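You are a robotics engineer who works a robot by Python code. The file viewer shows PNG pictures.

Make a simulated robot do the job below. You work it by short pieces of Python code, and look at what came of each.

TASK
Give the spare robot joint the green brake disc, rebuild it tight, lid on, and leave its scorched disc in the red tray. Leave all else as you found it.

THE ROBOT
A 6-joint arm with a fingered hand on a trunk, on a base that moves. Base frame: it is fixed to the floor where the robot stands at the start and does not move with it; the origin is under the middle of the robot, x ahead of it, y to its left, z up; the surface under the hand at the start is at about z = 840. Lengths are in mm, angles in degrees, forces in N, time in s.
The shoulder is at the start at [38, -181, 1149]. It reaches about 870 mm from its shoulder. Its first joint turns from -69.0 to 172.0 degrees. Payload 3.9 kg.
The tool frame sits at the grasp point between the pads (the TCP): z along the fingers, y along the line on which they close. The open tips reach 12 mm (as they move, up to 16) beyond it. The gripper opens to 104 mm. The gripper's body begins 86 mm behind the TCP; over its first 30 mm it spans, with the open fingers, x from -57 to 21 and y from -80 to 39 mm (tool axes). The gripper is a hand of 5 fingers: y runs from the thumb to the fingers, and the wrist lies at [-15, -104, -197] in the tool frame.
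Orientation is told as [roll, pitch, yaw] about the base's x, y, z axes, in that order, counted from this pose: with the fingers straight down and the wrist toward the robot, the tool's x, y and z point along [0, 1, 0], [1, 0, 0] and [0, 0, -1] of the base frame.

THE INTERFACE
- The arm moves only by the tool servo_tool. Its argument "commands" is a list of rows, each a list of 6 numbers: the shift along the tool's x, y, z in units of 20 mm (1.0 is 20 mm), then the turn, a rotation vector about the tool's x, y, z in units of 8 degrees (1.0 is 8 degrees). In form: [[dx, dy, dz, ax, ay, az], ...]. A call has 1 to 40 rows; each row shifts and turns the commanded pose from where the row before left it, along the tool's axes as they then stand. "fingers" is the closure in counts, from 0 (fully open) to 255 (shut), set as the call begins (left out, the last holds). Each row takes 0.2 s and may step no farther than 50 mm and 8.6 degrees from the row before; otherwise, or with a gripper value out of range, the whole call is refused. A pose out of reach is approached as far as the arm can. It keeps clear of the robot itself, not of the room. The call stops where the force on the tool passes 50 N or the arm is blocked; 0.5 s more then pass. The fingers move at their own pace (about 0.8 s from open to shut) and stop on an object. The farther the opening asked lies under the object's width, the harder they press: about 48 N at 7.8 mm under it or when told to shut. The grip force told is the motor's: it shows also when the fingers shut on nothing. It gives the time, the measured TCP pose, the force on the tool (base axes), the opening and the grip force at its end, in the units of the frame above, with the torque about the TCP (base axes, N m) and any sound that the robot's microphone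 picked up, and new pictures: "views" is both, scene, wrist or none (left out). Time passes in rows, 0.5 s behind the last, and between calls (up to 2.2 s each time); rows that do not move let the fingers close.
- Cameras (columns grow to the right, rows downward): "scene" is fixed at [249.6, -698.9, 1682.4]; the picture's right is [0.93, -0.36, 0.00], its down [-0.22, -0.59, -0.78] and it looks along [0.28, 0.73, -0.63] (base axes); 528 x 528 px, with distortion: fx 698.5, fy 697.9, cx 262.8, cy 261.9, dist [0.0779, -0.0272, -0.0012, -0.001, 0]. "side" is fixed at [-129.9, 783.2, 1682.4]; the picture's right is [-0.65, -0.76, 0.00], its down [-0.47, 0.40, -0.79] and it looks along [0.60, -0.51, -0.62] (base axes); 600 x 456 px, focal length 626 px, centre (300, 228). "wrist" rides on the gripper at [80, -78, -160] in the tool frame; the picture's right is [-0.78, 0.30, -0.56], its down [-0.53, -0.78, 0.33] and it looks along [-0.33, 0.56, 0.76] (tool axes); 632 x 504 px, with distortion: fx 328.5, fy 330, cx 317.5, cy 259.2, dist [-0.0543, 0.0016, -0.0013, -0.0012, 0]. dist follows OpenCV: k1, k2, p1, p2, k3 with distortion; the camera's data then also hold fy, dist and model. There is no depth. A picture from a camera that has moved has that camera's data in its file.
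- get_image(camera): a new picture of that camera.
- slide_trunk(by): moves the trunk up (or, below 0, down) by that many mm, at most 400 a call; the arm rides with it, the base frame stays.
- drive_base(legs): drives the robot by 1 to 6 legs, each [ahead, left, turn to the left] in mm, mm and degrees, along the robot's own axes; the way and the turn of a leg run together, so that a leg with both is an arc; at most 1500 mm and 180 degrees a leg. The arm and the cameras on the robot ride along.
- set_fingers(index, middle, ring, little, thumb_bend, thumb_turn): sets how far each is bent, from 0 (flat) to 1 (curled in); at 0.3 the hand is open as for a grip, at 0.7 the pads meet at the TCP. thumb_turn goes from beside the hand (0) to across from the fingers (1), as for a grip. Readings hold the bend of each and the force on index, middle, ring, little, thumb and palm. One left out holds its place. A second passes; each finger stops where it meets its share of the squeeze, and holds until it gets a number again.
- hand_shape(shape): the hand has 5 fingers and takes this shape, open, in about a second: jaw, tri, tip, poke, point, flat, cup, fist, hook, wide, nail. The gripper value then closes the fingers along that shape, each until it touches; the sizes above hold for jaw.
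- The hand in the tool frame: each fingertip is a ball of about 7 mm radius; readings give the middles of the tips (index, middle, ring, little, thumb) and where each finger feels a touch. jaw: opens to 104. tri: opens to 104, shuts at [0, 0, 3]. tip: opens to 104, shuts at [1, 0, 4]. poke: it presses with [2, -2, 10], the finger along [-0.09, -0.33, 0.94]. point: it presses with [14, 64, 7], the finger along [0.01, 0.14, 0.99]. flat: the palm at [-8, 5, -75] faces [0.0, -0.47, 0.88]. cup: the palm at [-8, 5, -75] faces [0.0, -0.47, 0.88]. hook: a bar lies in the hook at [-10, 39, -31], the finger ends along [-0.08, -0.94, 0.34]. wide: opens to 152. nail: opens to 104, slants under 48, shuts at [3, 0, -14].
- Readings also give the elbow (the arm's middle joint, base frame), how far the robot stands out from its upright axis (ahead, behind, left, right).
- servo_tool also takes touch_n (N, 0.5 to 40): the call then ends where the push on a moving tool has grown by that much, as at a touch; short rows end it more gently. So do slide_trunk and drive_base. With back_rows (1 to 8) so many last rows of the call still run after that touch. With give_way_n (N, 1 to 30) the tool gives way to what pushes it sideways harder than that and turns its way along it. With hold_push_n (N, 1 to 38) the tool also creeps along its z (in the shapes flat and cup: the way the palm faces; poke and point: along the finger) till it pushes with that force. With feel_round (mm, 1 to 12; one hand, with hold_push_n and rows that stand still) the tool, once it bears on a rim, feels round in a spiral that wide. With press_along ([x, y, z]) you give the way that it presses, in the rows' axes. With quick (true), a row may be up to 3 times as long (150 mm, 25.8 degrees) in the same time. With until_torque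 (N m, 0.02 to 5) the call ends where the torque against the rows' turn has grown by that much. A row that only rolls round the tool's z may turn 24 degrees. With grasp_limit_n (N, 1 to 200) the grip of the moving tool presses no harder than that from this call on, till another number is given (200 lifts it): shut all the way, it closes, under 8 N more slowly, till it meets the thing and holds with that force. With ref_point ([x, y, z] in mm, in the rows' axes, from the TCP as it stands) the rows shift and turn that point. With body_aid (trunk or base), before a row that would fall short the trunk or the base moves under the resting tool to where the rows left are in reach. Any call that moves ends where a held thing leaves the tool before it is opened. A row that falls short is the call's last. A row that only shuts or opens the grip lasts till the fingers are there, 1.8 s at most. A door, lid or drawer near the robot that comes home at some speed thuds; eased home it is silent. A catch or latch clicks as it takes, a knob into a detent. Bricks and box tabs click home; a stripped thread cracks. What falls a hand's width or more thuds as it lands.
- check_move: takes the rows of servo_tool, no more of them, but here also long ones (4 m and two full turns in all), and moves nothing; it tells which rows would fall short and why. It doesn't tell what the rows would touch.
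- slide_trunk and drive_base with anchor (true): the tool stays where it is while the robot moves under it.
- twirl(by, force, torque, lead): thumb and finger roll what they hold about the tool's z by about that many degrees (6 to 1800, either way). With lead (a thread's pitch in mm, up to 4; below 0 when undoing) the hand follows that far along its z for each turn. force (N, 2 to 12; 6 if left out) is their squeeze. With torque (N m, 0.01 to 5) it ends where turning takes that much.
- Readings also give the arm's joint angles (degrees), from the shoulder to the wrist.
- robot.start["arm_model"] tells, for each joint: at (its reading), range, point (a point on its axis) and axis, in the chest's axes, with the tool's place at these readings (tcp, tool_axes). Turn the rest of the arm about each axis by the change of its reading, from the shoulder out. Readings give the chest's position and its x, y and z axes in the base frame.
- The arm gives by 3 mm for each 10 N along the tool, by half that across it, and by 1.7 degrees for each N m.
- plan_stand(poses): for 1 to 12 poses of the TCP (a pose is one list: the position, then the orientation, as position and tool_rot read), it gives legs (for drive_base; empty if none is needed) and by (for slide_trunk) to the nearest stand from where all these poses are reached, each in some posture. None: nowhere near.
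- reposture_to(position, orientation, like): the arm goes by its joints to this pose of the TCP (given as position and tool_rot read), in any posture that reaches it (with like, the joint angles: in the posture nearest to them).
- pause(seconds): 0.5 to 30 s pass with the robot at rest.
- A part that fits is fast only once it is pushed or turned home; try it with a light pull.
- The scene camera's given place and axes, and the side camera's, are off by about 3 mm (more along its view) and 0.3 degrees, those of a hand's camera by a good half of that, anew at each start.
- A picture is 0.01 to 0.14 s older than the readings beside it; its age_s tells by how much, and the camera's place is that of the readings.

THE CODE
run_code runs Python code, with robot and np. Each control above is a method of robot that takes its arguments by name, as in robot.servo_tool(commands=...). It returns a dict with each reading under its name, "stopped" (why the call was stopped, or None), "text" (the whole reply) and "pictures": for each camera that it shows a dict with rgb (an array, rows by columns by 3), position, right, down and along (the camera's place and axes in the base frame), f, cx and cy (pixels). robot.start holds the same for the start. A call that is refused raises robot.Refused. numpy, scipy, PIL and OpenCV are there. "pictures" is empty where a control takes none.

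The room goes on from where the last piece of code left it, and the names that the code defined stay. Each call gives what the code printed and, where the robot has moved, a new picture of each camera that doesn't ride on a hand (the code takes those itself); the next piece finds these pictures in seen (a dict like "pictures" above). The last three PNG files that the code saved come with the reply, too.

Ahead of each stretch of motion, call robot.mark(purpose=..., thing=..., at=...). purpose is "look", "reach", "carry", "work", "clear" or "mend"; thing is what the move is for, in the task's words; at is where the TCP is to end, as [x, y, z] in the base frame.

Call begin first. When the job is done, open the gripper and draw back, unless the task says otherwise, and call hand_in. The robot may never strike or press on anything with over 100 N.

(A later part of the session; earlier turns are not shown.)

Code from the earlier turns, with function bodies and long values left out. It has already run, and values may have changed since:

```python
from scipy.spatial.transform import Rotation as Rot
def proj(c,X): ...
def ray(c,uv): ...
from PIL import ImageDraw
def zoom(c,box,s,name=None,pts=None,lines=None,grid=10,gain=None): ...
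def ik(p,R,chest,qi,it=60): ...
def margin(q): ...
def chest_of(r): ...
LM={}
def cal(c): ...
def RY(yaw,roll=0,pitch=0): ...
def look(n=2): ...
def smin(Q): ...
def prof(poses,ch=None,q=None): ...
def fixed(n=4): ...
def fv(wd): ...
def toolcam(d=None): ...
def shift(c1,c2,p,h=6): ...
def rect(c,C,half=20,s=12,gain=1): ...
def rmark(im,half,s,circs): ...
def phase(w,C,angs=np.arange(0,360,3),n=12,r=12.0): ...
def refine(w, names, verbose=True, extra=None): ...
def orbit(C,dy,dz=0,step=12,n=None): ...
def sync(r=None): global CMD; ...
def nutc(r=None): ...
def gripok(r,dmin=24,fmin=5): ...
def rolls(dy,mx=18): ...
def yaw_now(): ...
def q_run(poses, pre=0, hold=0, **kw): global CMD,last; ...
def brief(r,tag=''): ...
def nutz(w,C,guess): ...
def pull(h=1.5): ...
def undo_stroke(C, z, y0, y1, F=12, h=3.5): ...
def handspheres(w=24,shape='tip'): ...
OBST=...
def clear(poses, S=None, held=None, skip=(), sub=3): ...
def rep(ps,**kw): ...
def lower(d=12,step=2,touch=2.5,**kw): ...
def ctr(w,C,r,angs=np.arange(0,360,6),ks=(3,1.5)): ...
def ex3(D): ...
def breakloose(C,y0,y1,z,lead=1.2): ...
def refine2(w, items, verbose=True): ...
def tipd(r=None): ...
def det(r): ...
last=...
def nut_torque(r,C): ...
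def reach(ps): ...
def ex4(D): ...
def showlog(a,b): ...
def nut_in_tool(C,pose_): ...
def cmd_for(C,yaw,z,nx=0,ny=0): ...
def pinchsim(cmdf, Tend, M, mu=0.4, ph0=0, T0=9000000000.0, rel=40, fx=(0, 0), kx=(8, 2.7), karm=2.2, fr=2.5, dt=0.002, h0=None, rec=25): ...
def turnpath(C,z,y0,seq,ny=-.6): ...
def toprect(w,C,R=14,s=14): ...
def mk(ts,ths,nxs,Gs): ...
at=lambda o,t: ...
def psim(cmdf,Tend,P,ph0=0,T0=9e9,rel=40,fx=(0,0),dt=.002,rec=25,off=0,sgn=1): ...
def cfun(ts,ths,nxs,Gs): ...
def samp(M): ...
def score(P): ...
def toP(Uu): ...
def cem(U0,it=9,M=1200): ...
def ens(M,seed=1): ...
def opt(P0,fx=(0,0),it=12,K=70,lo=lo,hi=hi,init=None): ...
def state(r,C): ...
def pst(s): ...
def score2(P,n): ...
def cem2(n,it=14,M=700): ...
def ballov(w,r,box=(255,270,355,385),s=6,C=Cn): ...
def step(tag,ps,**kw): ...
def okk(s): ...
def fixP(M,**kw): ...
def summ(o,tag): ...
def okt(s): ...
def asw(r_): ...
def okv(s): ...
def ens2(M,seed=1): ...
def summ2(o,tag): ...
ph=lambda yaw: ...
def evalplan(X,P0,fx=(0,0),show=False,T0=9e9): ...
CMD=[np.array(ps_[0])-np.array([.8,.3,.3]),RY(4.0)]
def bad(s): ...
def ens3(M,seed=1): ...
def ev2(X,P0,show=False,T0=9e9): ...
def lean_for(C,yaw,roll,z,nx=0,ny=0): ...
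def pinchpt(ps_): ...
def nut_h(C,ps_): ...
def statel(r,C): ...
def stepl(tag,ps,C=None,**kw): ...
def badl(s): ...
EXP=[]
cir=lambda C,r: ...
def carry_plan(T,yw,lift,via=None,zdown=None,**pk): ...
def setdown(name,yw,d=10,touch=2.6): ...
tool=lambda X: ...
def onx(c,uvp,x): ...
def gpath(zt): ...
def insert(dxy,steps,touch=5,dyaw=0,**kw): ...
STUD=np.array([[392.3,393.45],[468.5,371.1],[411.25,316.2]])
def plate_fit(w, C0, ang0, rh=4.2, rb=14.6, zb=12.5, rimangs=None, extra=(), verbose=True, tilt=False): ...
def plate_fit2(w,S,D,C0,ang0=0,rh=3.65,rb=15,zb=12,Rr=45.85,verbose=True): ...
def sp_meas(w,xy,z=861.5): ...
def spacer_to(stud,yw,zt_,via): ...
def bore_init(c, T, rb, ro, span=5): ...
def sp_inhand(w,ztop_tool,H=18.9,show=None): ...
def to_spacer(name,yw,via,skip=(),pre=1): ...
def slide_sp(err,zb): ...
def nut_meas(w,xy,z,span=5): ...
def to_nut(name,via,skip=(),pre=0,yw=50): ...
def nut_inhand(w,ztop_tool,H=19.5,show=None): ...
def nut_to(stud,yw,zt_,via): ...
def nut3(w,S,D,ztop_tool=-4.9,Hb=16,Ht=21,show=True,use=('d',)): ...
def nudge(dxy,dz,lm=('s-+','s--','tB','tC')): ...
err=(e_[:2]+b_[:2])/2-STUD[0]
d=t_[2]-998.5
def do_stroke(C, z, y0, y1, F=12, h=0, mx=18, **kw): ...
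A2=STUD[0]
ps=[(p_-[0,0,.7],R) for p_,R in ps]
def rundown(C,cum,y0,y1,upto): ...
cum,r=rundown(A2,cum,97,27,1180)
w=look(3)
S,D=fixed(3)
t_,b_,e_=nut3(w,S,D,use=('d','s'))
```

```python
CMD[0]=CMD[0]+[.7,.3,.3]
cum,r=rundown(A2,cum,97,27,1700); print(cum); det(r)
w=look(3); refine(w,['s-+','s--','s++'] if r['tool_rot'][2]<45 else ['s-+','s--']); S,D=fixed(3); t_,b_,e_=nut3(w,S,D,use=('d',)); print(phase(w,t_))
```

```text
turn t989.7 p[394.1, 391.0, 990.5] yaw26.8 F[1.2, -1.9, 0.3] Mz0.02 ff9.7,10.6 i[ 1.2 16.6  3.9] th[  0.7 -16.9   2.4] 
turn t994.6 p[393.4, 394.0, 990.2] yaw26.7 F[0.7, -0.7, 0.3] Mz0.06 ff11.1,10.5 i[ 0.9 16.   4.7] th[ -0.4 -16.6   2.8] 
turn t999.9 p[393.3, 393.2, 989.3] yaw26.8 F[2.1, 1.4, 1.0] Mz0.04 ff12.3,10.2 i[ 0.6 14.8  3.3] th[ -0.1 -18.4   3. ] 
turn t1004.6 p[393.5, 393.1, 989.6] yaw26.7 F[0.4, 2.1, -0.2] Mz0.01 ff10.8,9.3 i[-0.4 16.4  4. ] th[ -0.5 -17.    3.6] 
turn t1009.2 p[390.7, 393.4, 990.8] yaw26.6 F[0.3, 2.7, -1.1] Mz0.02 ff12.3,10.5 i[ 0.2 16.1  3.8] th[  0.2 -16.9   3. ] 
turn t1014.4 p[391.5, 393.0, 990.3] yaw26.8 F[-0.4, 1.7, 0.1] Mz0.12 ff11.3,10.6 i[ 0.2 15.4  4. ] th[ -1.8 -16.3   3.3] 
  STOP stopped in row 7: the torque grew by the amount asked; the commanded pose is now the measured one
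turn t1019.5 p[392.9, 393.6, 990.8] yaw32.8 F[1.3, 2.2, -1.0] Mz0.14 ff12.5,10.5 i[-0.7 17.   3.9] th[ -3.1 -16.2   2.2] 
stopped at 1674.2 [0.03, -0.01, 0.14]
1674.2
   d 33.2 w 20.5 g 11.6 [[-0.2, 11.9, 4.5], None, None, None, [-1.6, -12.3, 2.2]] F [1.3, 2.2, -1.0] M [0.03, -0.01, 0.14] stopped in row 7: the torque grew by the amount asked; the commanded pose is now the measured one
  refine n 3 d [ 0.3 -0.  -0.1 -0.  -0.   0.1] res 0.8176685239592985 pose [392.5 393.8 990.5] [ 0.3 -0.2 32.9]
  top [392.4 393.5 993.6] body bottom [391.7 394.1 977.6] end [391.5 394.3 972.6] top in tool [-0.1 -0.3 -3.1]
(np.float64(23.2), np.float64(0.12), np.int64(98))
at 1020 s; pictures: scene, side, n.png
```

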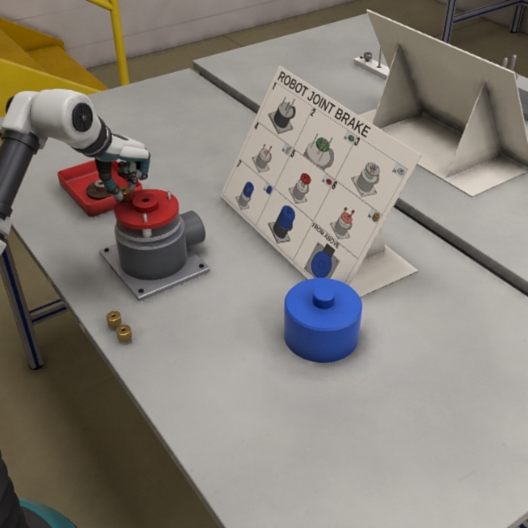

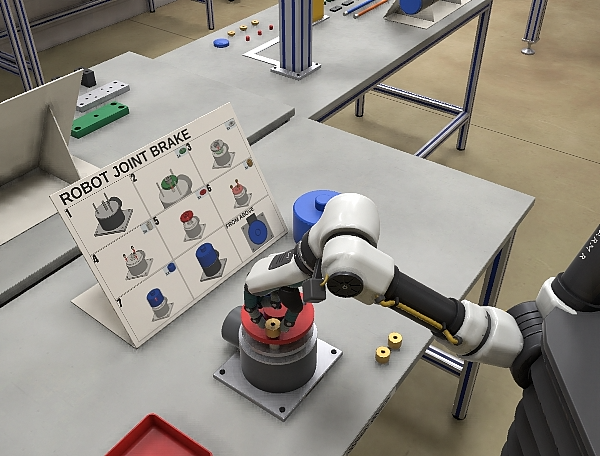

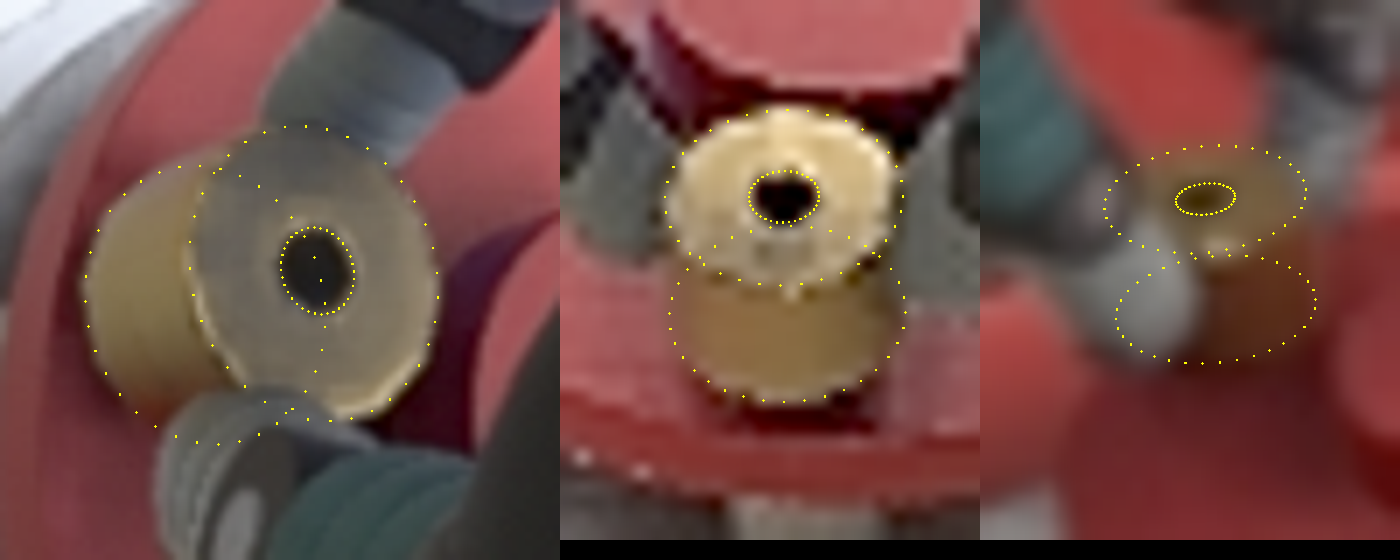

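```python
def hs_tip(w=24):
    h=w/2; S=[(0.5,h+4,4,6.5),(2,h+11,-12,8.5),(5,h*.6+27,-37,9),(9,44,-72,13),(0,-h-4.5,3,7),(1,-h-13,-20,9.5),(1,-h*.6-32,-48,12),(0,-36,-78,20),
       (-9,-3,-50,7),(-9,-2,-38,8),(-9,22,-33,8.5),(-25,-6,-56,7),(-25,-5,-45,8),(-25,21,-40,8.5),(-37,-6,-62,7),(-42,-2,-53,7.5),(-45,17,-56,8),
       (-40,30,-85,18),(-40,-10,-100,20),(-35,-60,-105,22),(5,10,-100,19),(5,-40,-115,19),(80,-78,-160,26),(-15,-104,-197,58)]
    return np.array(S,float)
def gap(p,R,S,obs):
    X=p+S[:,:3]@R.T; best=(1e9,None)
    for k,(x,y,r_,zt) in obs.items():
        dr=np.hypot(X[:,0]-x,X[:,1]-y)-r_; dz=X[:,2]-zt
        d=(np.hypot(np.maximum(dr,0),np.maximum(dz,0))+np.minimum(np.maximum(dr,dz),0)-S[:,3]); i=d.argmin()
        if d[i]<best[0]: best=(d[i],k,int(i))
    return best
def lean_table(ci,rolls_,yaws,q0_,others):
    obs={'stack':OBST['stack'],'hub':OBST['hub'],'boss':OBST['boss']}; obs.update(others); ch=chest_of(last)
    for ro in rolls_:
        s=f'roll {ro}: '
        for yw in yaws:
            q=q0_.copy(); ok=True
            for f in np.linspace(0,1,7):
                p,R=lean_for(STUD[ci],y_from+(yw-y_from)*f,ro*f,985.4); q,e=ik(p,R,ch,q)
                if e>1: ok=False; break
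            g_=gap(p,R,hs_tip(30),obs)
            s+=f'{yw}:'+(f'm{margin(q):.0f}/s{smin(q[None])[0]:.0f}/g{g_[0]:.0f}{g_[1][:2]} ' if ok else '-- ')
        print(s)
y_from=33; qA=np.array(last['joint angles'])
print('A'); lean_table(0,(-55,-45,-35,35,45,55),range(10,131,15),qA,{'tB':(*STUD[1],3,988),'tC':(*STUD[2],3,988)})
y_from=90; qB=ik(*cmd_for(STUD[1],90,989),chest_of(last),np.array([10,20,0,100,40,-75,-30.]))[0]
print('B',qB); lean_table(1,(-55,-45,-35,35,45,55),range(40,161,15),qB,{'nA':(*STUD[0],12,993.5),'tC':(*STUD[2],3,988)})
```

```text
A
roll -55: 10:m5/s81/g6st 25:m3/s92/g6st 40:m1/s89/g6st 55:m-0/s72/g6st 70:m1/s61/g6st 85:m5/s73/g6st 100:m16/s86/g2hu 115:m20/s76/g-1hu 130:m21/s67/g-3hu 
roll -45: 10:m5/s93/g6st 25:m3/s100/g6st 40:m1/s91/g6st 55:m1/s79/g6st 70:m3/s78/g6st 85:m9/s84/g6st 100:m20/s81/g2hu 115:m20/s72/g-1hu 130:m22/s69/g-3hu 
roll -35: 10:m5/s103/g6st 25:m4/s104/g6st 40:m3/s93/g6st 55:m4/s87/g6st 70:m8/s86/g6st 85:m15/s83/g6st 100:m23/s76/g2hu 115:m23/s71/g-1hu 130:m25/s71/g-3hu 
roll 35: 10:m25/s82/g6st 25:m25/s79/g6st 40:m29/s79/g6st 55:m36/s84/g6st 70:m36/s89/g6st 85:m23/s83/g6st 100:m10/s73/g2hu 115:m-0/s55/g-2hu 130:m-6/s27/g-3hu 
roll 45: 10:m24/s84/g4tC 25:m27/s79/g5hu 40:m32/s74/g3hu 55:m41/s80/g1tB 70:m36/s82/g4tB 85:m21/s73/g6st 100:m7/s55/g2hu 115:m-1/s15/g-2hu 130:-- 
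roll 55: 10:m26/s84/g-4hu 25:m29/s68/g-4hu 40:m36/s61/g-5hu 55:m48/s74/g-4hu 70:m35/s74/g-1hu 85:m17/s60/g1tB 100:m4/s23/g2hu 115:-- 130:-- 
B [ 21.   28.3   0.   97.6  50.5 -86.3 -31. ]
roll -55: 40:m12/s88/g-0hu 55:m13/s76/g4hu 70:m17/s71/g4hu 85:m24/s81/g4hu 100:m29/s86/g6st 115:m28/s74/g6st 130:m32/s59/g1hu 145:m40/s63/g-1hu 160:m40/s75/g-1hu 
roll -45: 40:m14/s93/g-0hu 55:m16/s85/g4hu 70:m20/s86/g6st 85:m28/s89/g6st 100:m29/s82/g6st 115:m29/s74/g6st 130:m33/s69/g4hu 145:m42/s77/g2hu 160:m34/s77/g2hu 
roll -35: 40:m17/s97/g-0hu 55:m19/s93/g4hu 70:m25/s91/g6st 85:m32/s86/g6st 100:m31/s79/g6st 115:m32/s76/g6st 130:m37/s77/g6st 145:m37/s83/g4hu 160:m23/s78/g3hu 
roll 35: 40:m42/s80/g0hu 55:m46/s80/g4hu 70:m33/s73/g6st 85:m20/s58/g6st 100:m9/s27/g6st 115:-- 130:-- 145:-- 160:-- 
roll 45: 40:m46/s68/g0hu 55:m48/s72/g4hu 70:m31/s62/g6st 85:m15/s34/g6st 100:-- 115:-- 130:-- 145:-- 160:-- 
roll 55: 40:m51/s60/g0hu 55:m47/s65/g4hu 70:m26/s46/g6st 85:-- 100:-- 115:-- 130:-- 145:-- 160:--
at 1020 s; pictures: none, as the robot has not moved
```

```python
def lean_path(C,y0,r0,z0,y1,r1,z1,n=None,n0=(0,0),n1=(0,0)):
    ang=np.degrees(np.linalg.norm(Rot.from_matrix(RY(y0,r0).T@RY(y1,r1)).as_rotvec())); n=n or int(np.ceil(ang/6.4))+1
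    u=np.linspace(0,1,n+1)[1:]; ss=(1-np.cos(np.pi*u))/2*.5+u*.5
    return [lean_for(C,y0+(y1-y0)*s,r0+(r1-r0)*s,z0+(z1-z0)*s,n0[0]+(n1[0]-n0[0])*s,n0[1]+(n1[1]-n0[1])*s) for s in ss]
CMD[0]=w['pose'][0].copy(); CMD[1]=w['pose'][1].copy()
for ro in (-40,-45,-50,-55):
    ps=lean_path(A2,32.9,0,987.2,83,ro,985.4)+[lean_for(A2,83-6*i,ro,985.4) for i in range(1,7)]
    pr=prof(ps); print(ro,len(ps),reach(ps),pr[-7:,3],pr[:,4].min(),pr[:,5].max(),pr[-1,6:])
```

```text
-40 17 (False, "would fall short: row 6, 7, 8, 9, 10, 11, 12, 13, 14, 15, 16, 17 (row 6: the arm would meet the robot's body; short by 0.0 mm and 7.0 degrees; another posture o") [11.  8.  6.  4.  3.  2.  2.] 82.0 8.0 [ 10. -21.  98. -56. -67. -12.]
-45 18 (False, "would fall short: row 5, 6, 7, 8, 9, 10, 11, 12, 13, 14, 15, 16, 17, 18 (row 5: the arm would meet the robot's body; short by 0.0 mm and 4.0 degrees; another po") [8. 5. 3. 2. 1. 1. 1.] 76.0 8.0 [ 10. -22.  95. -63. -65. -10.]
-50 18 (False, "would fall short: row 5, 6, 7, 8, 9, 10, 11, 12, 13, 14, 15, 16, 17, 18 (row 5: the arm would meet the robot's body; short by 1.0 mm and 7.0 degrees; no clear p") [6. 3. 2. 1. 0. 0. 0.] 69.0 9.0 [  9. -23.  92. -69. -62.  -7.]
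-55 19 (False, "would fall short: row 4, 5, 6, 7, 8, 9, 10, 11, 12, 13, 14, 15, 16, 17, 18, 19 (row 4: the arm would meet the robot's body; short by 0.0 mm and 3.0 degrees; no ") [ 4.  2.  1.  0. -0.  0.  0.] 61.0 11.0 [  8. -23.  89. -75. -61.  -5.]
at 1020 s; pictures: scene, side
```

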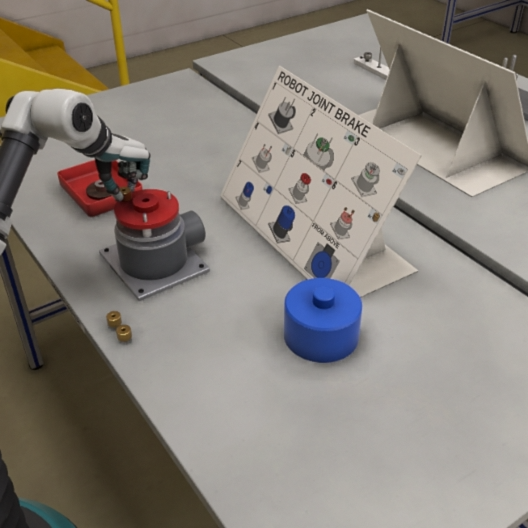

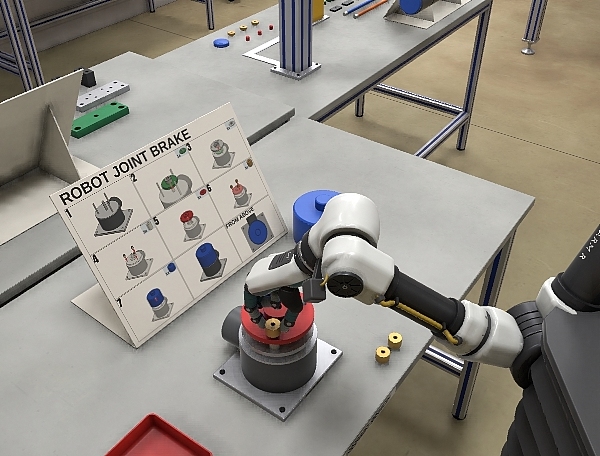

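```python
def ov_spheres(c,p,R,S_,box,s,name=None):
    im=zoom(c,box,s,grid=0,gain=.7); d=ImageDraw.Draw(im); X=p+S_[:,:3]@R.T; uv_=proj(c,X)
    for i,((u,v),x_,r_) in enumerate(zip(uv_,X,S_[:,3])):
        if i>16: continue
        rp=r_*c['f']/np.linalg.norm(x_-c['position'])*s; x,y=(u-int(box[0])+.5)*s,(v-int(box[1])+.5)*s
        d.ellipse([x-rp,y-rp,x+rp,y+rp],outline=(255,255,0) if i<8 else (0,255,255)); d.text((x-4,y-5),str(i),fill=(255,0,255))
    if name: im.save(name)
    return im
p_,R_=w['pose']; cs=cal(S); cd=cal(D)
ov_spheres(cs,p_,R_,hs_tip(24),(85,140,165,215),15,'s.png'); ov_spheres(cd,p_,R_,hs_tip(24),(235,265,320,345),14,'d.png'); ov_spheres(cal(w),p_,R_,hs_tip(24),(260,190,440,400),6,'w.png')
obs={'stack':OBST['stack'],'hub':OBST['hub'],'tB':(*STUD[1],2.6,988),'tC':(*STUD[2],2.6,988)}
for ro in (35,40,45,50):
    print(ro,[(yw,)+tuple(np.round(g_,1) if not isinstance(g_,str) else g_ for g_ in gap(*lean_for(A2,yw,ro,985.6),hs_tip(26)[8:],obs)) for yw in (90,83,75,67,59,51,43,35,25)])
```

```text
35 [(90, np.float64(19.6), 'hub', np.int64(4)), (83, np.float64(16.0), 'tB', np.int64(7)), (75, np.float64(14.3), 'tB', np.int64(7)), (67, np.float64(13.9), 'tB', np.int64(8)), (59, np.float64(12.6), 'tB', np.int64(8)), (51, np.float64(13.5), 'hub', np.int64(5)), (43, np.float64(13.1), 'hub', np.int64(5)), (35, np.float64(13.1), 'hub', np.int64(5)), (25, np.float64(13.1), 'hub', np.int64(5))]
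40 [(90, np.float64(15.9), 'tB', np.int64(7)), (83, np.float64(10.6), 'tB', np.int64(7)), (75, np.float64(8.3), 'tB', np.int64(7)), (67, np.float64(7.7), 'tB', np.int64(8)), (59, np.float64(6.1), 'tB', np.int64(8)), (51, np.float64(9.0), 'hub', np.int64(7)), (43, np.float64(9.0), 'hub', np.int64(5)), (35, np.float64(9.0), 'hub', np.int64(5)), (25, np.float64(9.0), 'hub', np.int64(5))]
45 [(90, np.float64(12.7), 'tB', np.int64(7)), (83, np.float64(6.1), 'tB', np.int64(7)), (75, np.float64(2.8), 'tB', np.int64(7)), (67, np.float64(2.0), 'tB', np.int64(8)), (59, np.float64(-0.3), 'tB', np.int64(8)), (51, np.float64(3.1), 'hub', np.int64(7)), (43, np.float64(3.1), 'hub', np.int64(7)), (35, np.float64(3.5), 'hub', np.int64(7)), (25, np.float64(4.8), 'hub', np.int64(5))]
50 [(90, np.float64(9.4), 'stack', np.int64(7)), (83, np.float64(3.5), 'tB', np.int64(7)), (75, np.float64(-0.9), 'tB', np.int64(7)), (67, np.float64(-1.6), 'tB', np.int64(8)), (59, np.float64(-6.4), 'tB', np.int64(8)), (51, np.float64(-2.5), 'hub', np.int64(7)), (43, np.float64(-2.8), 'hub', np.int64(7)), (35, np.float64(-1.7), 'hub', np.int64(7)), (25, np.float64(0.6), 'hub', np.int64(5))]
at 1020 s; pictures: s.png, d.png, w.png
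```

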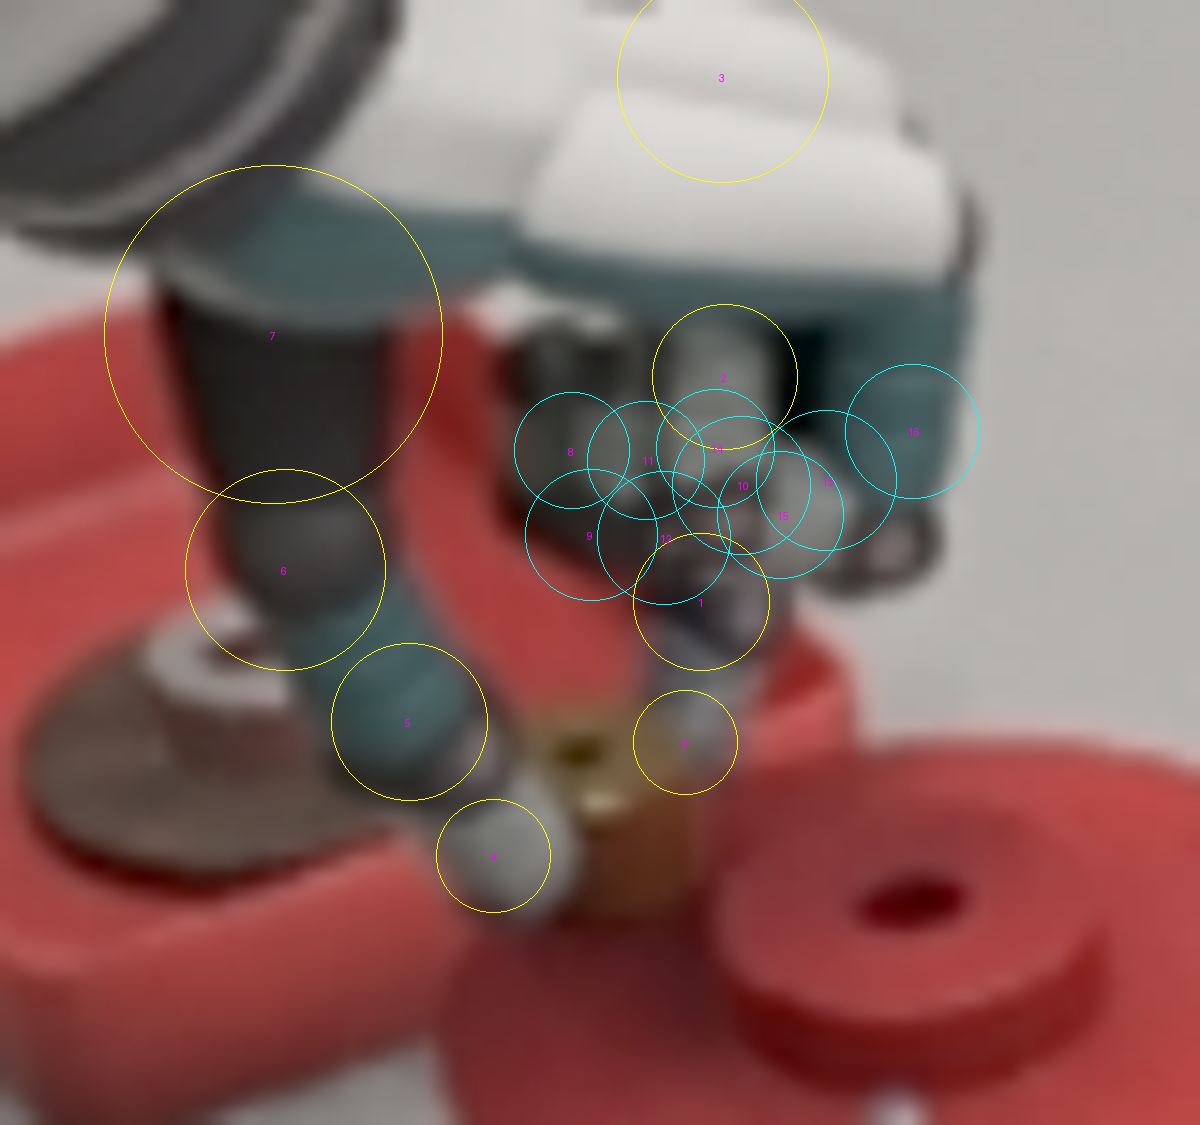

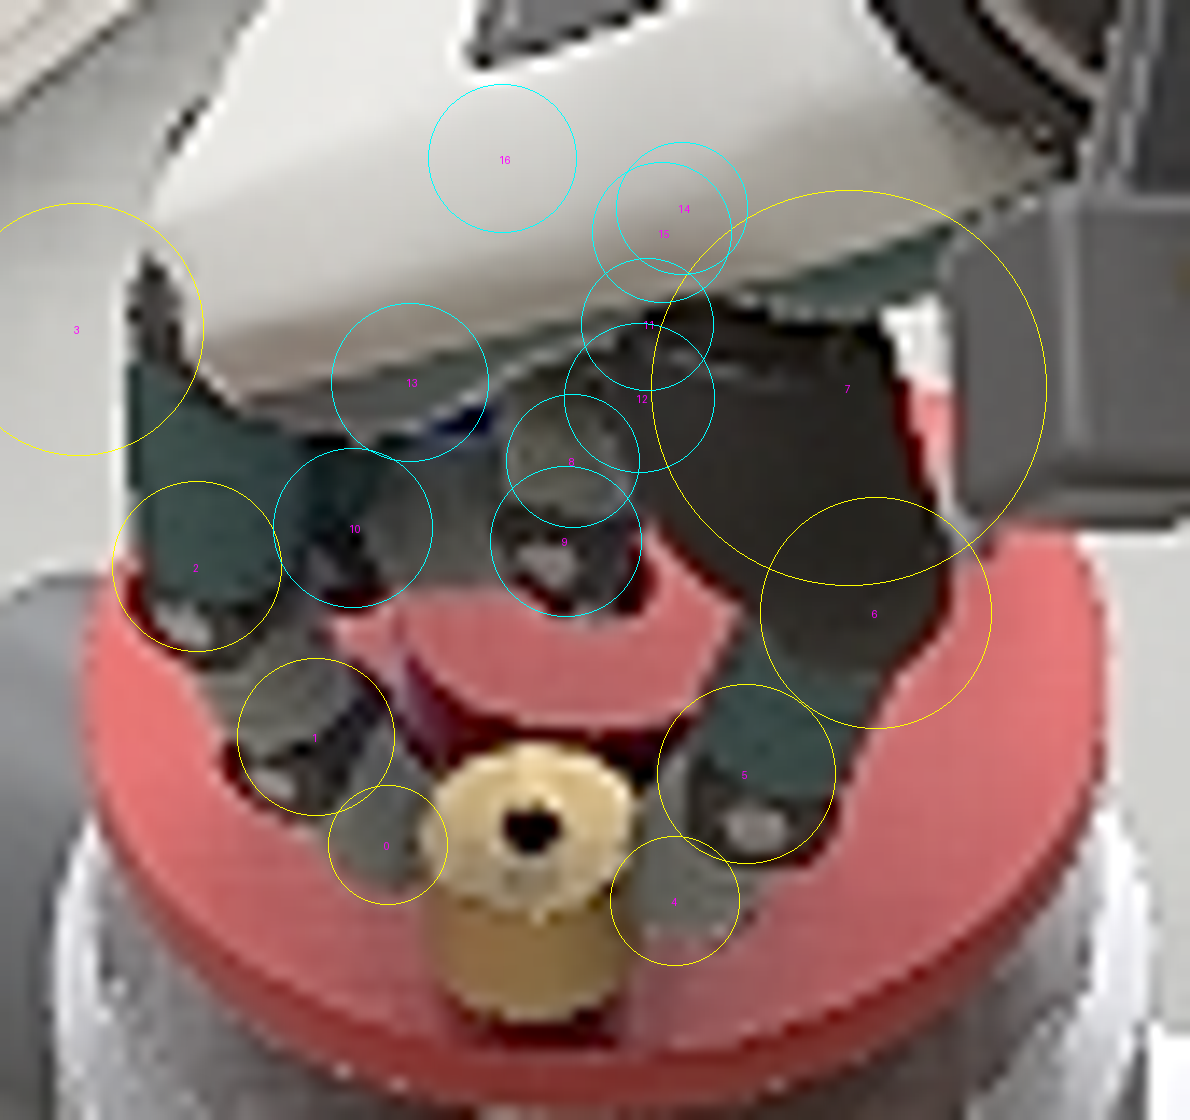

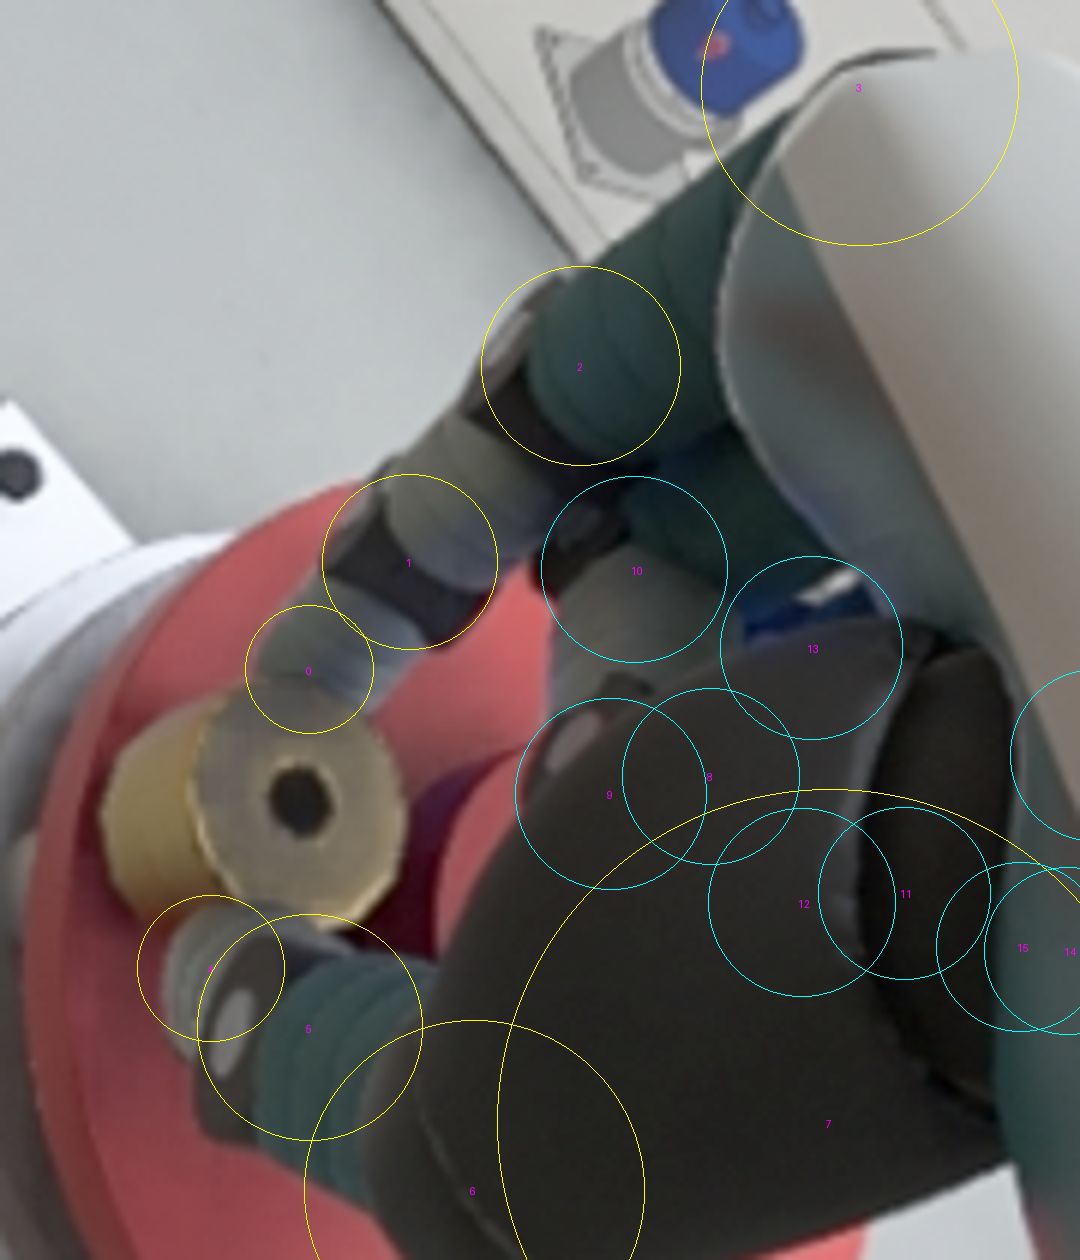

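```python
def ray_tool(c,uvp,p,R): return (c['position']-p)@R,ray(c,uvp)[0]@R
def tri_tool(L):
    A_=np.zeros((3,3)); b=np.zeros(3)
    for o,d in L: M=np.eye(3)-np.outer(d,d); A_+=M; b+=M@o
    X=np.linalg.solve(A_,b); return X,[np.linalg.norm(np.cross(X-o,d)).round(1) for o,d in L]
pe=(np.array([411.7,319.9,1007.7]),RY(-5.8))
print('PIP',tri_tool([ray_tool(cs,[144.0,176.0],p_,R_),ray_tool(cs,[148.4,194.8],*pe)]))
print('DIP',tri_tool([ray_tool(cs,[133.2,174.3],p_,R_),ray_tool(cs,[136.3,188.3],*pe)]))
for x_ in (-48,-52,-56):
    for uvp in ([144.0,176.0],[133.2,174.3]):
        o,d=ray_tool(cs,uvp,p_,R_); print(x_,o+d*(x_-o[0])/d[0],end='  ')
    print()
```

```text
PIP (array([-49.3,   7.9, -46. ]), [np.float64(0.4), np.float64(0.4)])
DIP (array([-41.9,  -9.7, -56.1]), [np.float64(0.2), np.float64(0.2)])
-48 [-48.    9.  -45.4]  -48 [-48.  -15.  -60.7]  
-52 [-52.    5.3 -48.7]  -52 [-52.  -18.5 -63.9]  
-56 [-56.    1.6 -52. ]  -56 [-56.  -22.1 -67.2]
at 1020 s; pictures: none, as the robot has not moved
```

```python
def hs_tip(w=24):
    h=w/2; S=[(0.5,h+4,4,6.5),(2,h+11,-12,8.5),(5,h*.6+27,-37,9),(6,34,-68,11),(0,-h-4.5,3,7),(1,-h-13,-20,9.5),(1,-h*.6-30,-48,12),(0,-34,-78,19),
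       (-9,-3,-50,7),(-9,-2,-38,8),(-9,22,-33,8.5),(-25,-6,-56,7),(-25,-5,-45,8),(-25,20,-39,8.5),(-37,-6,-62,7),(-38,-6,-52,7.5),(-42,10,-44.5,8),(-44,18,-58,8),(-40,2,-48,7.5),(-25,8,-42,7.5),
       (-40,26,-85,18),(-40,-10,-100,20),(-35,-60,-105,22),(5,10,-100,19),(5,-40,-115,19),(80,-78,-160,26),(-15,-104,-197,58)]
    return np.array(S,float)
def gtab(C,obs,ros,yws,z=985.6,sl=slice(1,None)):
    for ro in ros:
        S_=hs_tip(26); S_=np.delete(S_,[0,4],0)
        print(ro,' '.join('%d:%.1f%s%d'%((yw,)+gap(*lean_for(C,yw,ro,z),S_,obs)) for yw in yws))
gtab(A2,obs,(30,35,38,41,45,50),(100,92,83,75,67,59,53,45,35,25))
```

```text
30 100:11.6hub3 92:11.6hub3 83:11.7hub3 75:12.4hub3 67:13.6hub3 59:13.4hub14 53:12.9hub14 45:12.8hub14 35:12.8hub14 25:12.8hub14
35 100:10.6hub3 92:10.6hub3 83:10.6hub3 75:11.0hub3 67:10.9tB14 59:8.5hub14 53:7.6hub14 45:7.5hub14 35:7.5hub14 25:7.5hub14
38 100:9.9hub3 92:9.9hub3 83:9.9hub3 75:10.1hub3 67:8.4tB14 59:5.7hub14 53:4.4hub14 45:4.2hub14 35:4.2hub14 25:4.2hub14
41 100:9.1hub3 92:9.1hub3 83:9.1hub3 75:9.0tB16 67:6.3tB14 59:3.0hub14 53:1.2hub14 45:0.9hub14 35:0.9hub14 25:0.9hub14
45 100:8.1hub3 92:8.1hub3 83:7.4tB13 75:6.1tB16 67:3.8hub16 59:0.1hub14 53:-2.8hub14 45:-3.5hub14 35:-3.5hub14 25:-3.5hub14
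50 100:4.0stack14 92:3.4stack14 83:3.4stack14 75:3.4stack14 67:-0.5tB15 59:-4.9tB15 53:-5.3hub14 45:-9.1hub14 35:-9.1hub14 25:-9.1hub14
at 1020 s; pictures: none, as the robot has not moved
```

```python
for r_,s_,tag in EXP[-9:]: print(tag,{k:round(float(v),2) for k,v in s_.items()})
A3=np.r_[A2,993.5]
ps=lean_path(A2,32.9,0,987.2,83,39,985.8,n1=(.3,.2)); ok=reach(ps+[lean_for(A2,83-6*i,39,985.8) for i in range(1,7)]); print(ok)
print(min(gap(p,R,hs_tip(33),obs) for p,R in ps))
if ok[0]:
    robot.mark(purpose='work',thing='first brass nut: turn it tight',at=[float(x) for x in ps[-1][0]])
    r=q_run(ps,pre=1,hold=2,fingers=fv(32)); brief(r,'lean')
    w=look(3); refine(w,['s-+','s--','s++','s+-']); refine2(w,[(A3,11.9),(LM['hubb'],7.0)]); print(nut_h(A3,w['pose']),phase(w,A3))
    zoom(w,(150,200,450,480),4,'w.png',grid=20,lines=[cir(A3,11.9)]) if False else zoom(cal(w),(150,200,450,480),4,'w.png',grid=20,lines=[cir(A3,11.9)])
    S,D=fixed(2); zoom(D,(225,260,335,360),10,'d.png',grid=20); zoom(S,(100,150,200,240),11,'s.png',grid=20)
```

```text
grip {'t': 577.2, 'yaw': -12.0, 'T': -0.05, 'nx': -0.45, 'ny': -1.63, 'aI': -4.6, 'aT': -13.71, 'e': -1.27, 'zI': 983.21, 'zT': 984.96, 'rI': 17.37, 'rT': 15.07, 'Fx': 0.02, 'Fy': 1.53, 'Fz': 0.3, 'g': 16.3, 'fI': 16.4, 'fT': 14.7}
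g28 {'t': 577.8, 'yaw': -11.9, 'T': -0.03, 'nx': -0.53, 'ny': -1.51, 'aI': -9.35, 'aT': -13.88, 'e': -0.63, 'zI': 983.31, 'zT': 985.26, 'rI': 15.62, 'rT': 15.2, 'Fx': 0.88, 'Fy': 1.76, 'Fz': -0.3, 'g': 27.9, 'fI': 26.3, 'fT': 24.6}
g40 {'t': 578.5, 'yaw': -12.0, 'T': -0.05, 'nx': 0.42, 'ny': 1.04, 'aI': -7.66, 'aT': -3.89, 'e': 0.53, 'zI': 984.59, 'zT': 985.14, 'rI': 14.99, 'rT': 14.9, 'Fx': 0.71, 'Fy': -4.34, 'Fz': 0.5, 'g': 39.8, 'fI': 29.7, 'fT': 34.3}
turn {'t': 579.7, 'yaw': 12.3, 'T': -0.31, 'nx': 1.27, 'ny': 1.2, 'aI': 5.1, 'aT': 11.01, 'e': 0.83, 'zI': 981.64, 'zT': 984.8, 'rI': 14.82, 'rT': 16.52, 'Fx': 3.26, 'Fy': -1.34, 'Fz': 0.3, 'g': 40.2, 'fI': 32.4, 'fT': 34.8}
turn {'t': 580.6, 'yaw': 29.4, 'T': -0.12, 'nx': 0.75, 'ny': 0.9, 'aI': 26.43, 'aT': 34.75, 'e': 1.16, 'zI': 984.35, 'zT': 984.7, 'rI': 16.32, 'rT': 15.57, 'Fx': 2.18, 'Fy': -4.28, 'Fz': -0.2, 'g': 40.1, 'fI': 29.7, 'fT': 34.4}
(True, 'every row is in reach')
(np.float64(6.062494017779057), 'hub', 4)
lean t1023.3 p[394.8, 392.1, 988.8] yaw82.8 F[-0.25, 0.27, -0.18] Mz0.0 ff0.0,0.0 i[-0.3 23.   4.4] th[  0.  -23.6   2.7] 
  refine n 0 d [0. 0. 0. 0. 0. 0.] res None pose [395.3 392.  989.2] [38.8 -0.  82.8]
  refine n 1 d [-0.6 -0.2  0.   0.  -0.   0. ] res 0.45240976423688806 pose [394.6 391.8 989.2] [38.8 -0.  82.8]
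[  0.2   1.3 986.8] (np.float64(23.9), np.float64(0.13), np.int64(114))
at 1023 s; pictures: scene, side, w.png, d.png, s.png
```

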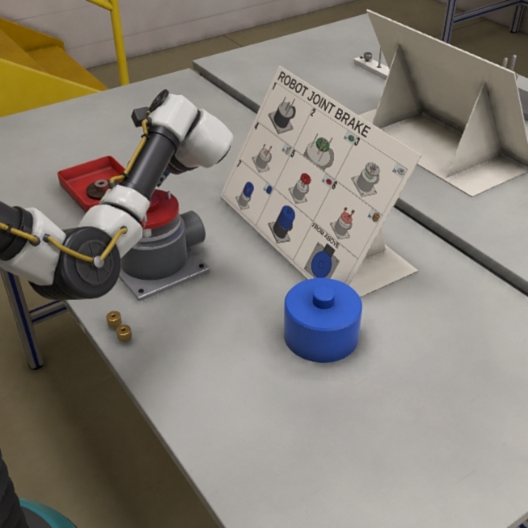

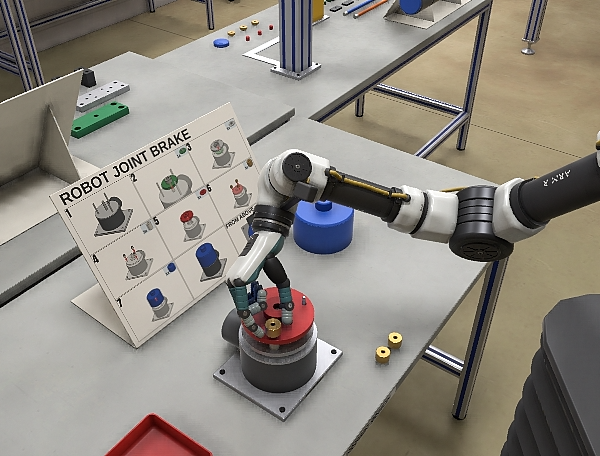

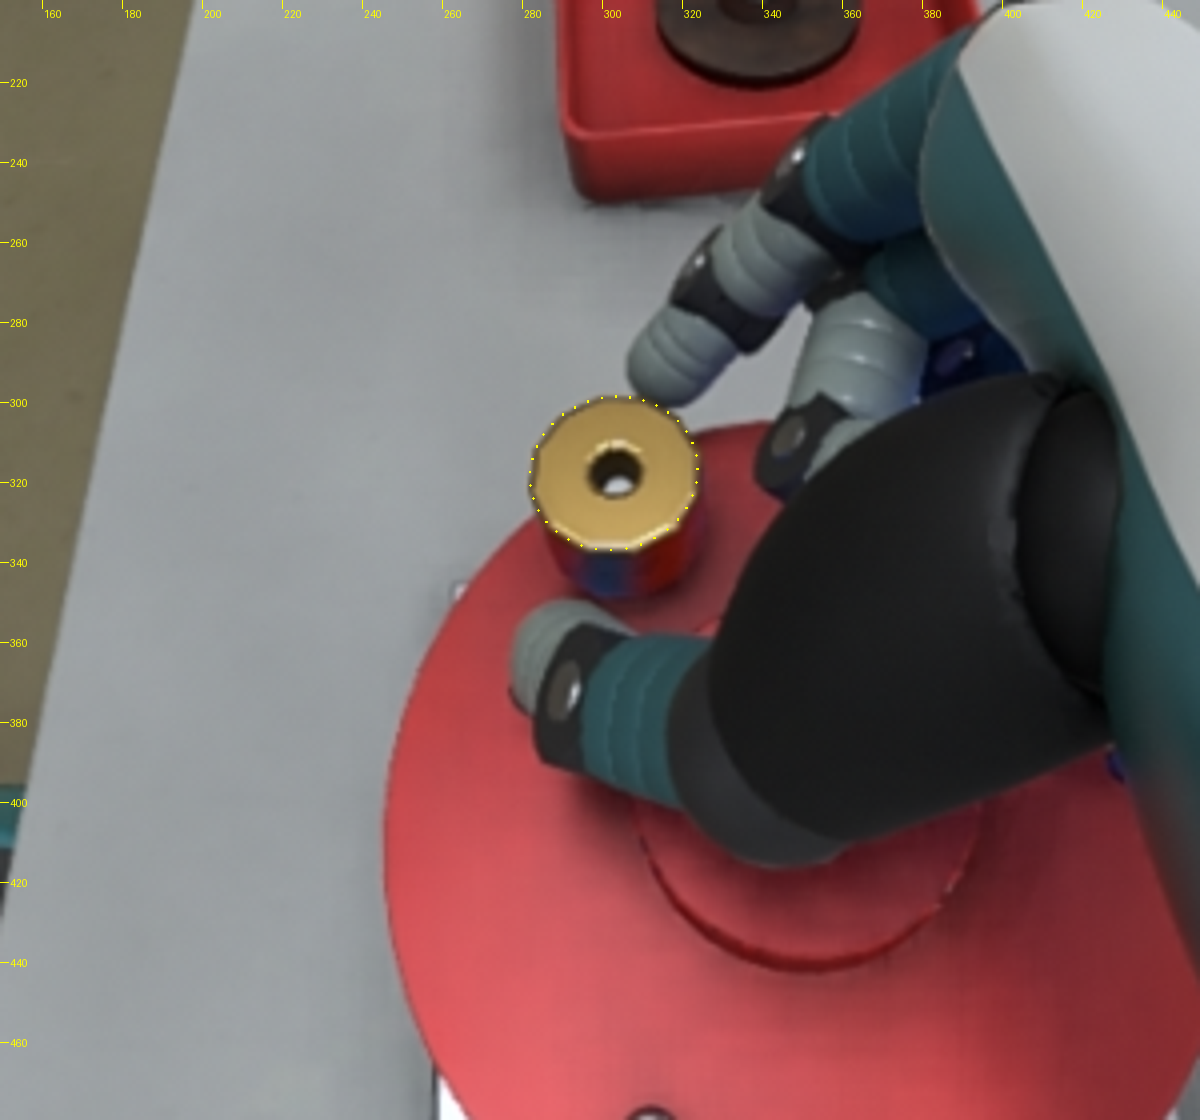

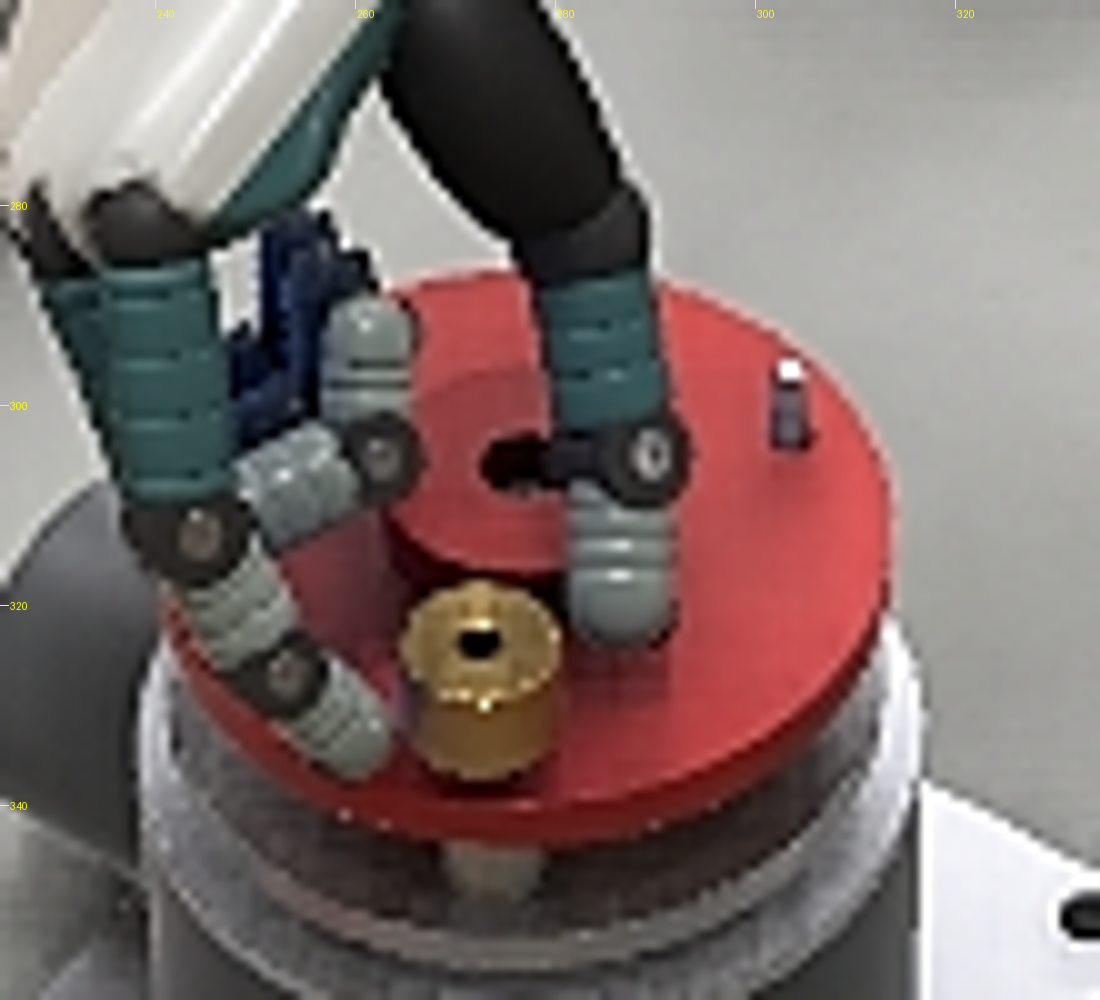

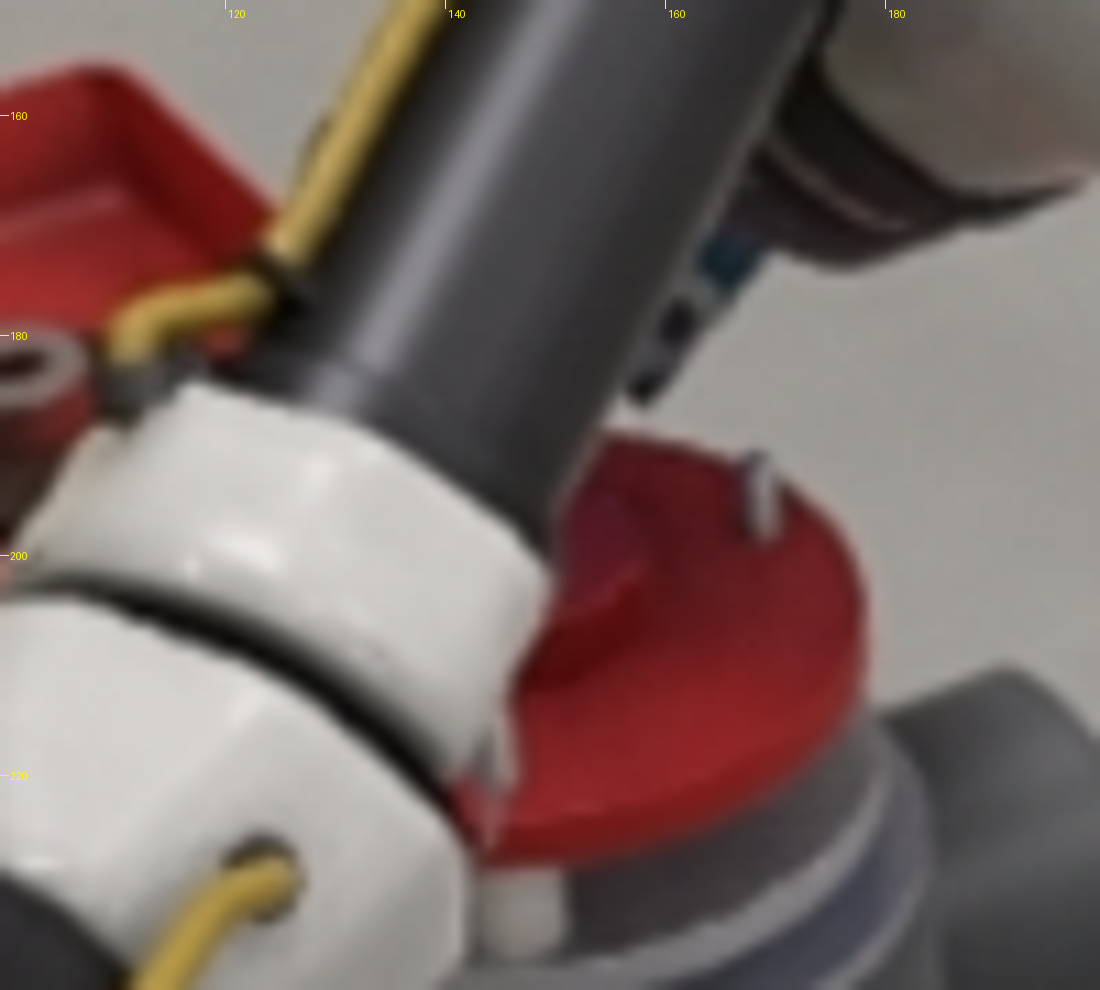

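```python
def tighten(C3,y0,ro,P_,ymin,Tgo=.45,z=985.5,steps=((7,7),(5,),(5,),(5,),(5,),(5,))):
    CMD[0]=P_[0].copy(); CMD[1]=RY(y0,ro); out=[]
    g=lean_for(C3,y0,ro,z,.3,.2)
    if np.linalg.norm(g[0]-CMD[0])>.9: q_run([g])
    else: z=pinchpt(P_)[2]; CMD[0]=g[0]
    s=stepl('grip',[],C=C3,pre=4,fingers=fv(5),grasp_limit_n=16); pst(s); ok=not badl(s)
    for F in (28,40):
        if ok: s=stepl('g%d'%F,[],C=C3,pre=1,fingers=fv(5),grasp_limit_n=F); pst(s); ok=not badl(s)
    y=y0
    for st_ in steps:
        if not ok or y-sum(st_)<ymin-.1: break
        ps=[]
        for d in st_: y-=d; ps.append(lean_for(C3,y,ro,z,.3,.2))
        s=stepl('turn',ps,C=C3,views='wrist'); pst(s); out.append((s,asw(last))); ok=not badl(s)
        print('    ',last.get('heard',''),last['finger forces'],last['moment'])
        if s['T']>=Tgo: break
    r=q_run([],pre=1,fingers=fv(32)); brief(r,'open')
    for s,w_ in out:
        try: refine2(w_,[(C3,11.9)],verbose=False); print('  yaw %.1f T %.2f'%(s['yaw'],s['T']),phase(w_,C3))
        except Exception as ex: print(ex)
    w=look(3); refine2(w,[(C3,11.9)]); print('after',phase(w,C3),nut_h(C3,w['pose'])); return w,out
w,out=tighten(A3,82.8,38.8,w['pose'],52)
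zoom(cal(w),(200,230,420,420),5,'w.png',grid=20)
```

```text
t=1026.0 yaw=82.8 T=-0.02 nx=0.7 ny=-0.2 aI=87.2 aT=85.1 e=-0.3 zI=985.5 zT=985.1 rI=16.7 rT=15.5 Fx=0.3 Fy=-1.5 Fz=-0.3 g=15.9 fI=13.8 fT=14.9
t=1026.7 yaw=82.8 T=0.03 nx=0.2 ny=-0.3 aI=81.9 aT=83.2 e=0.2 zI=984.1 zT=985.5 rI=16.2 rT=15.4 Fx=1.8 Fy=-2.4 Fz=0.4 g=28.0 fI=25.6 fT=27.5
t=1027.3 yaw=82.9 T=0.05 nx=-0.8 ny=2.6 aI=84.8 aT=82.6 e=-0.3 zI=983.9 zT=985.1 rI=14.2 rT=16.9 Fx=0.7 Fy=-6.2 Fz=0.0 g=39.7 fI=30.3 fT=35.4
t=1028.2 yaw=69.4 T=0.23 nx=-2.3 ny=3.5 aI=77.9 aT=72.3 e=-0.8 zI=985.6 zT=985.2 rI=14.8 rT=16.7 Fx=0.4 Fy=-9.1 Fz=-0.7 g=39.5 fI=30.1 fT=37.8
      [30.1, 0.0, 0.0, 0.0, 37.8, 0.1] [-0.09, 0.02, 0.23]
t=1029.0 yaw=64.5 T=0.14 nx=-2.4 ny=3.6 aI=73.4 aT=68.7 e=-0.7 zI=985.7 zT=983.8 rI=14.6 rT=15.5 Fx=1.2 Fy=-8.4 Fz=0.3 g=39.8 fI=30.4 fT=37.8
      [30.4, 0.0, 0.1, 0.0, 37.8, 0.1] [-0.09, 0.0, 0.14]
t=1029.7 yaw=59.3 T=0.20 nx=-2.0 ny=3.5 aI=66.7 aT=59.2 e=-1.0 zI=985.3 zT=985.3 rI=14.7 rT=16.6 Fx=-0.1 Fy=-9.1 Fz=0.4 g=40.3 fI=30.4 fT=38.9
      [30.4, 0.0, 0.0, 0.0, 38.9, 0.0] [-0.03, 0.05, 0.2]
t=1030.3 yaw=54.3 T=0.24 nx=-1.4 ny=2.3 aI=59.1 aT=59.0 e=-0.0 zI=984.4 zT=983.4 rI=15.9 rT=15.0 Fx=0.4 Fy=-7.9 Fz=0.4 g=40.3 fI=30.5 fT=37.9
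      [30.5, 0.1, 0.0, 0.0, 37.9, 0.1] [-0.06, 0.04, 0.25]
open t1033.1 p[391.2, 390.8, 986.3] yaw53.8 F[-0.03, -0.69, 0.32] Mz0.01 ff0.0,0.1 i[-0.5 23.   3.7] th[  0.3 -24.1   2.8] 
  yaw 69.4 T 0.23 (np.float64(17.3), np.float64(0.14), np.int64(107))
  yaw 64.5 T 0.14 (np.float64(13.3), np.float64(0.13), np.int64(108))
  yaw 59.3 T 0.20 (np.float64(7.6), np.float64(0.09), np.int64(108))
  yaw 54.3 T 0.24 (np.float64(2.5), np.float64(0.08), np.int64(111))
  refine n 1 d [-0.5  0.3  0.1 -0.  -0.   0. ] res 0.42303415886343443 pose [391.1 391.2 986. ] [39.1 -0.1 53.8]
after (np.float64(4.1), np.float64(0.09), np.int64(117)) [ -2.    2.5 983.7]
at 1033 s; pictures: scene, side, w.png
```

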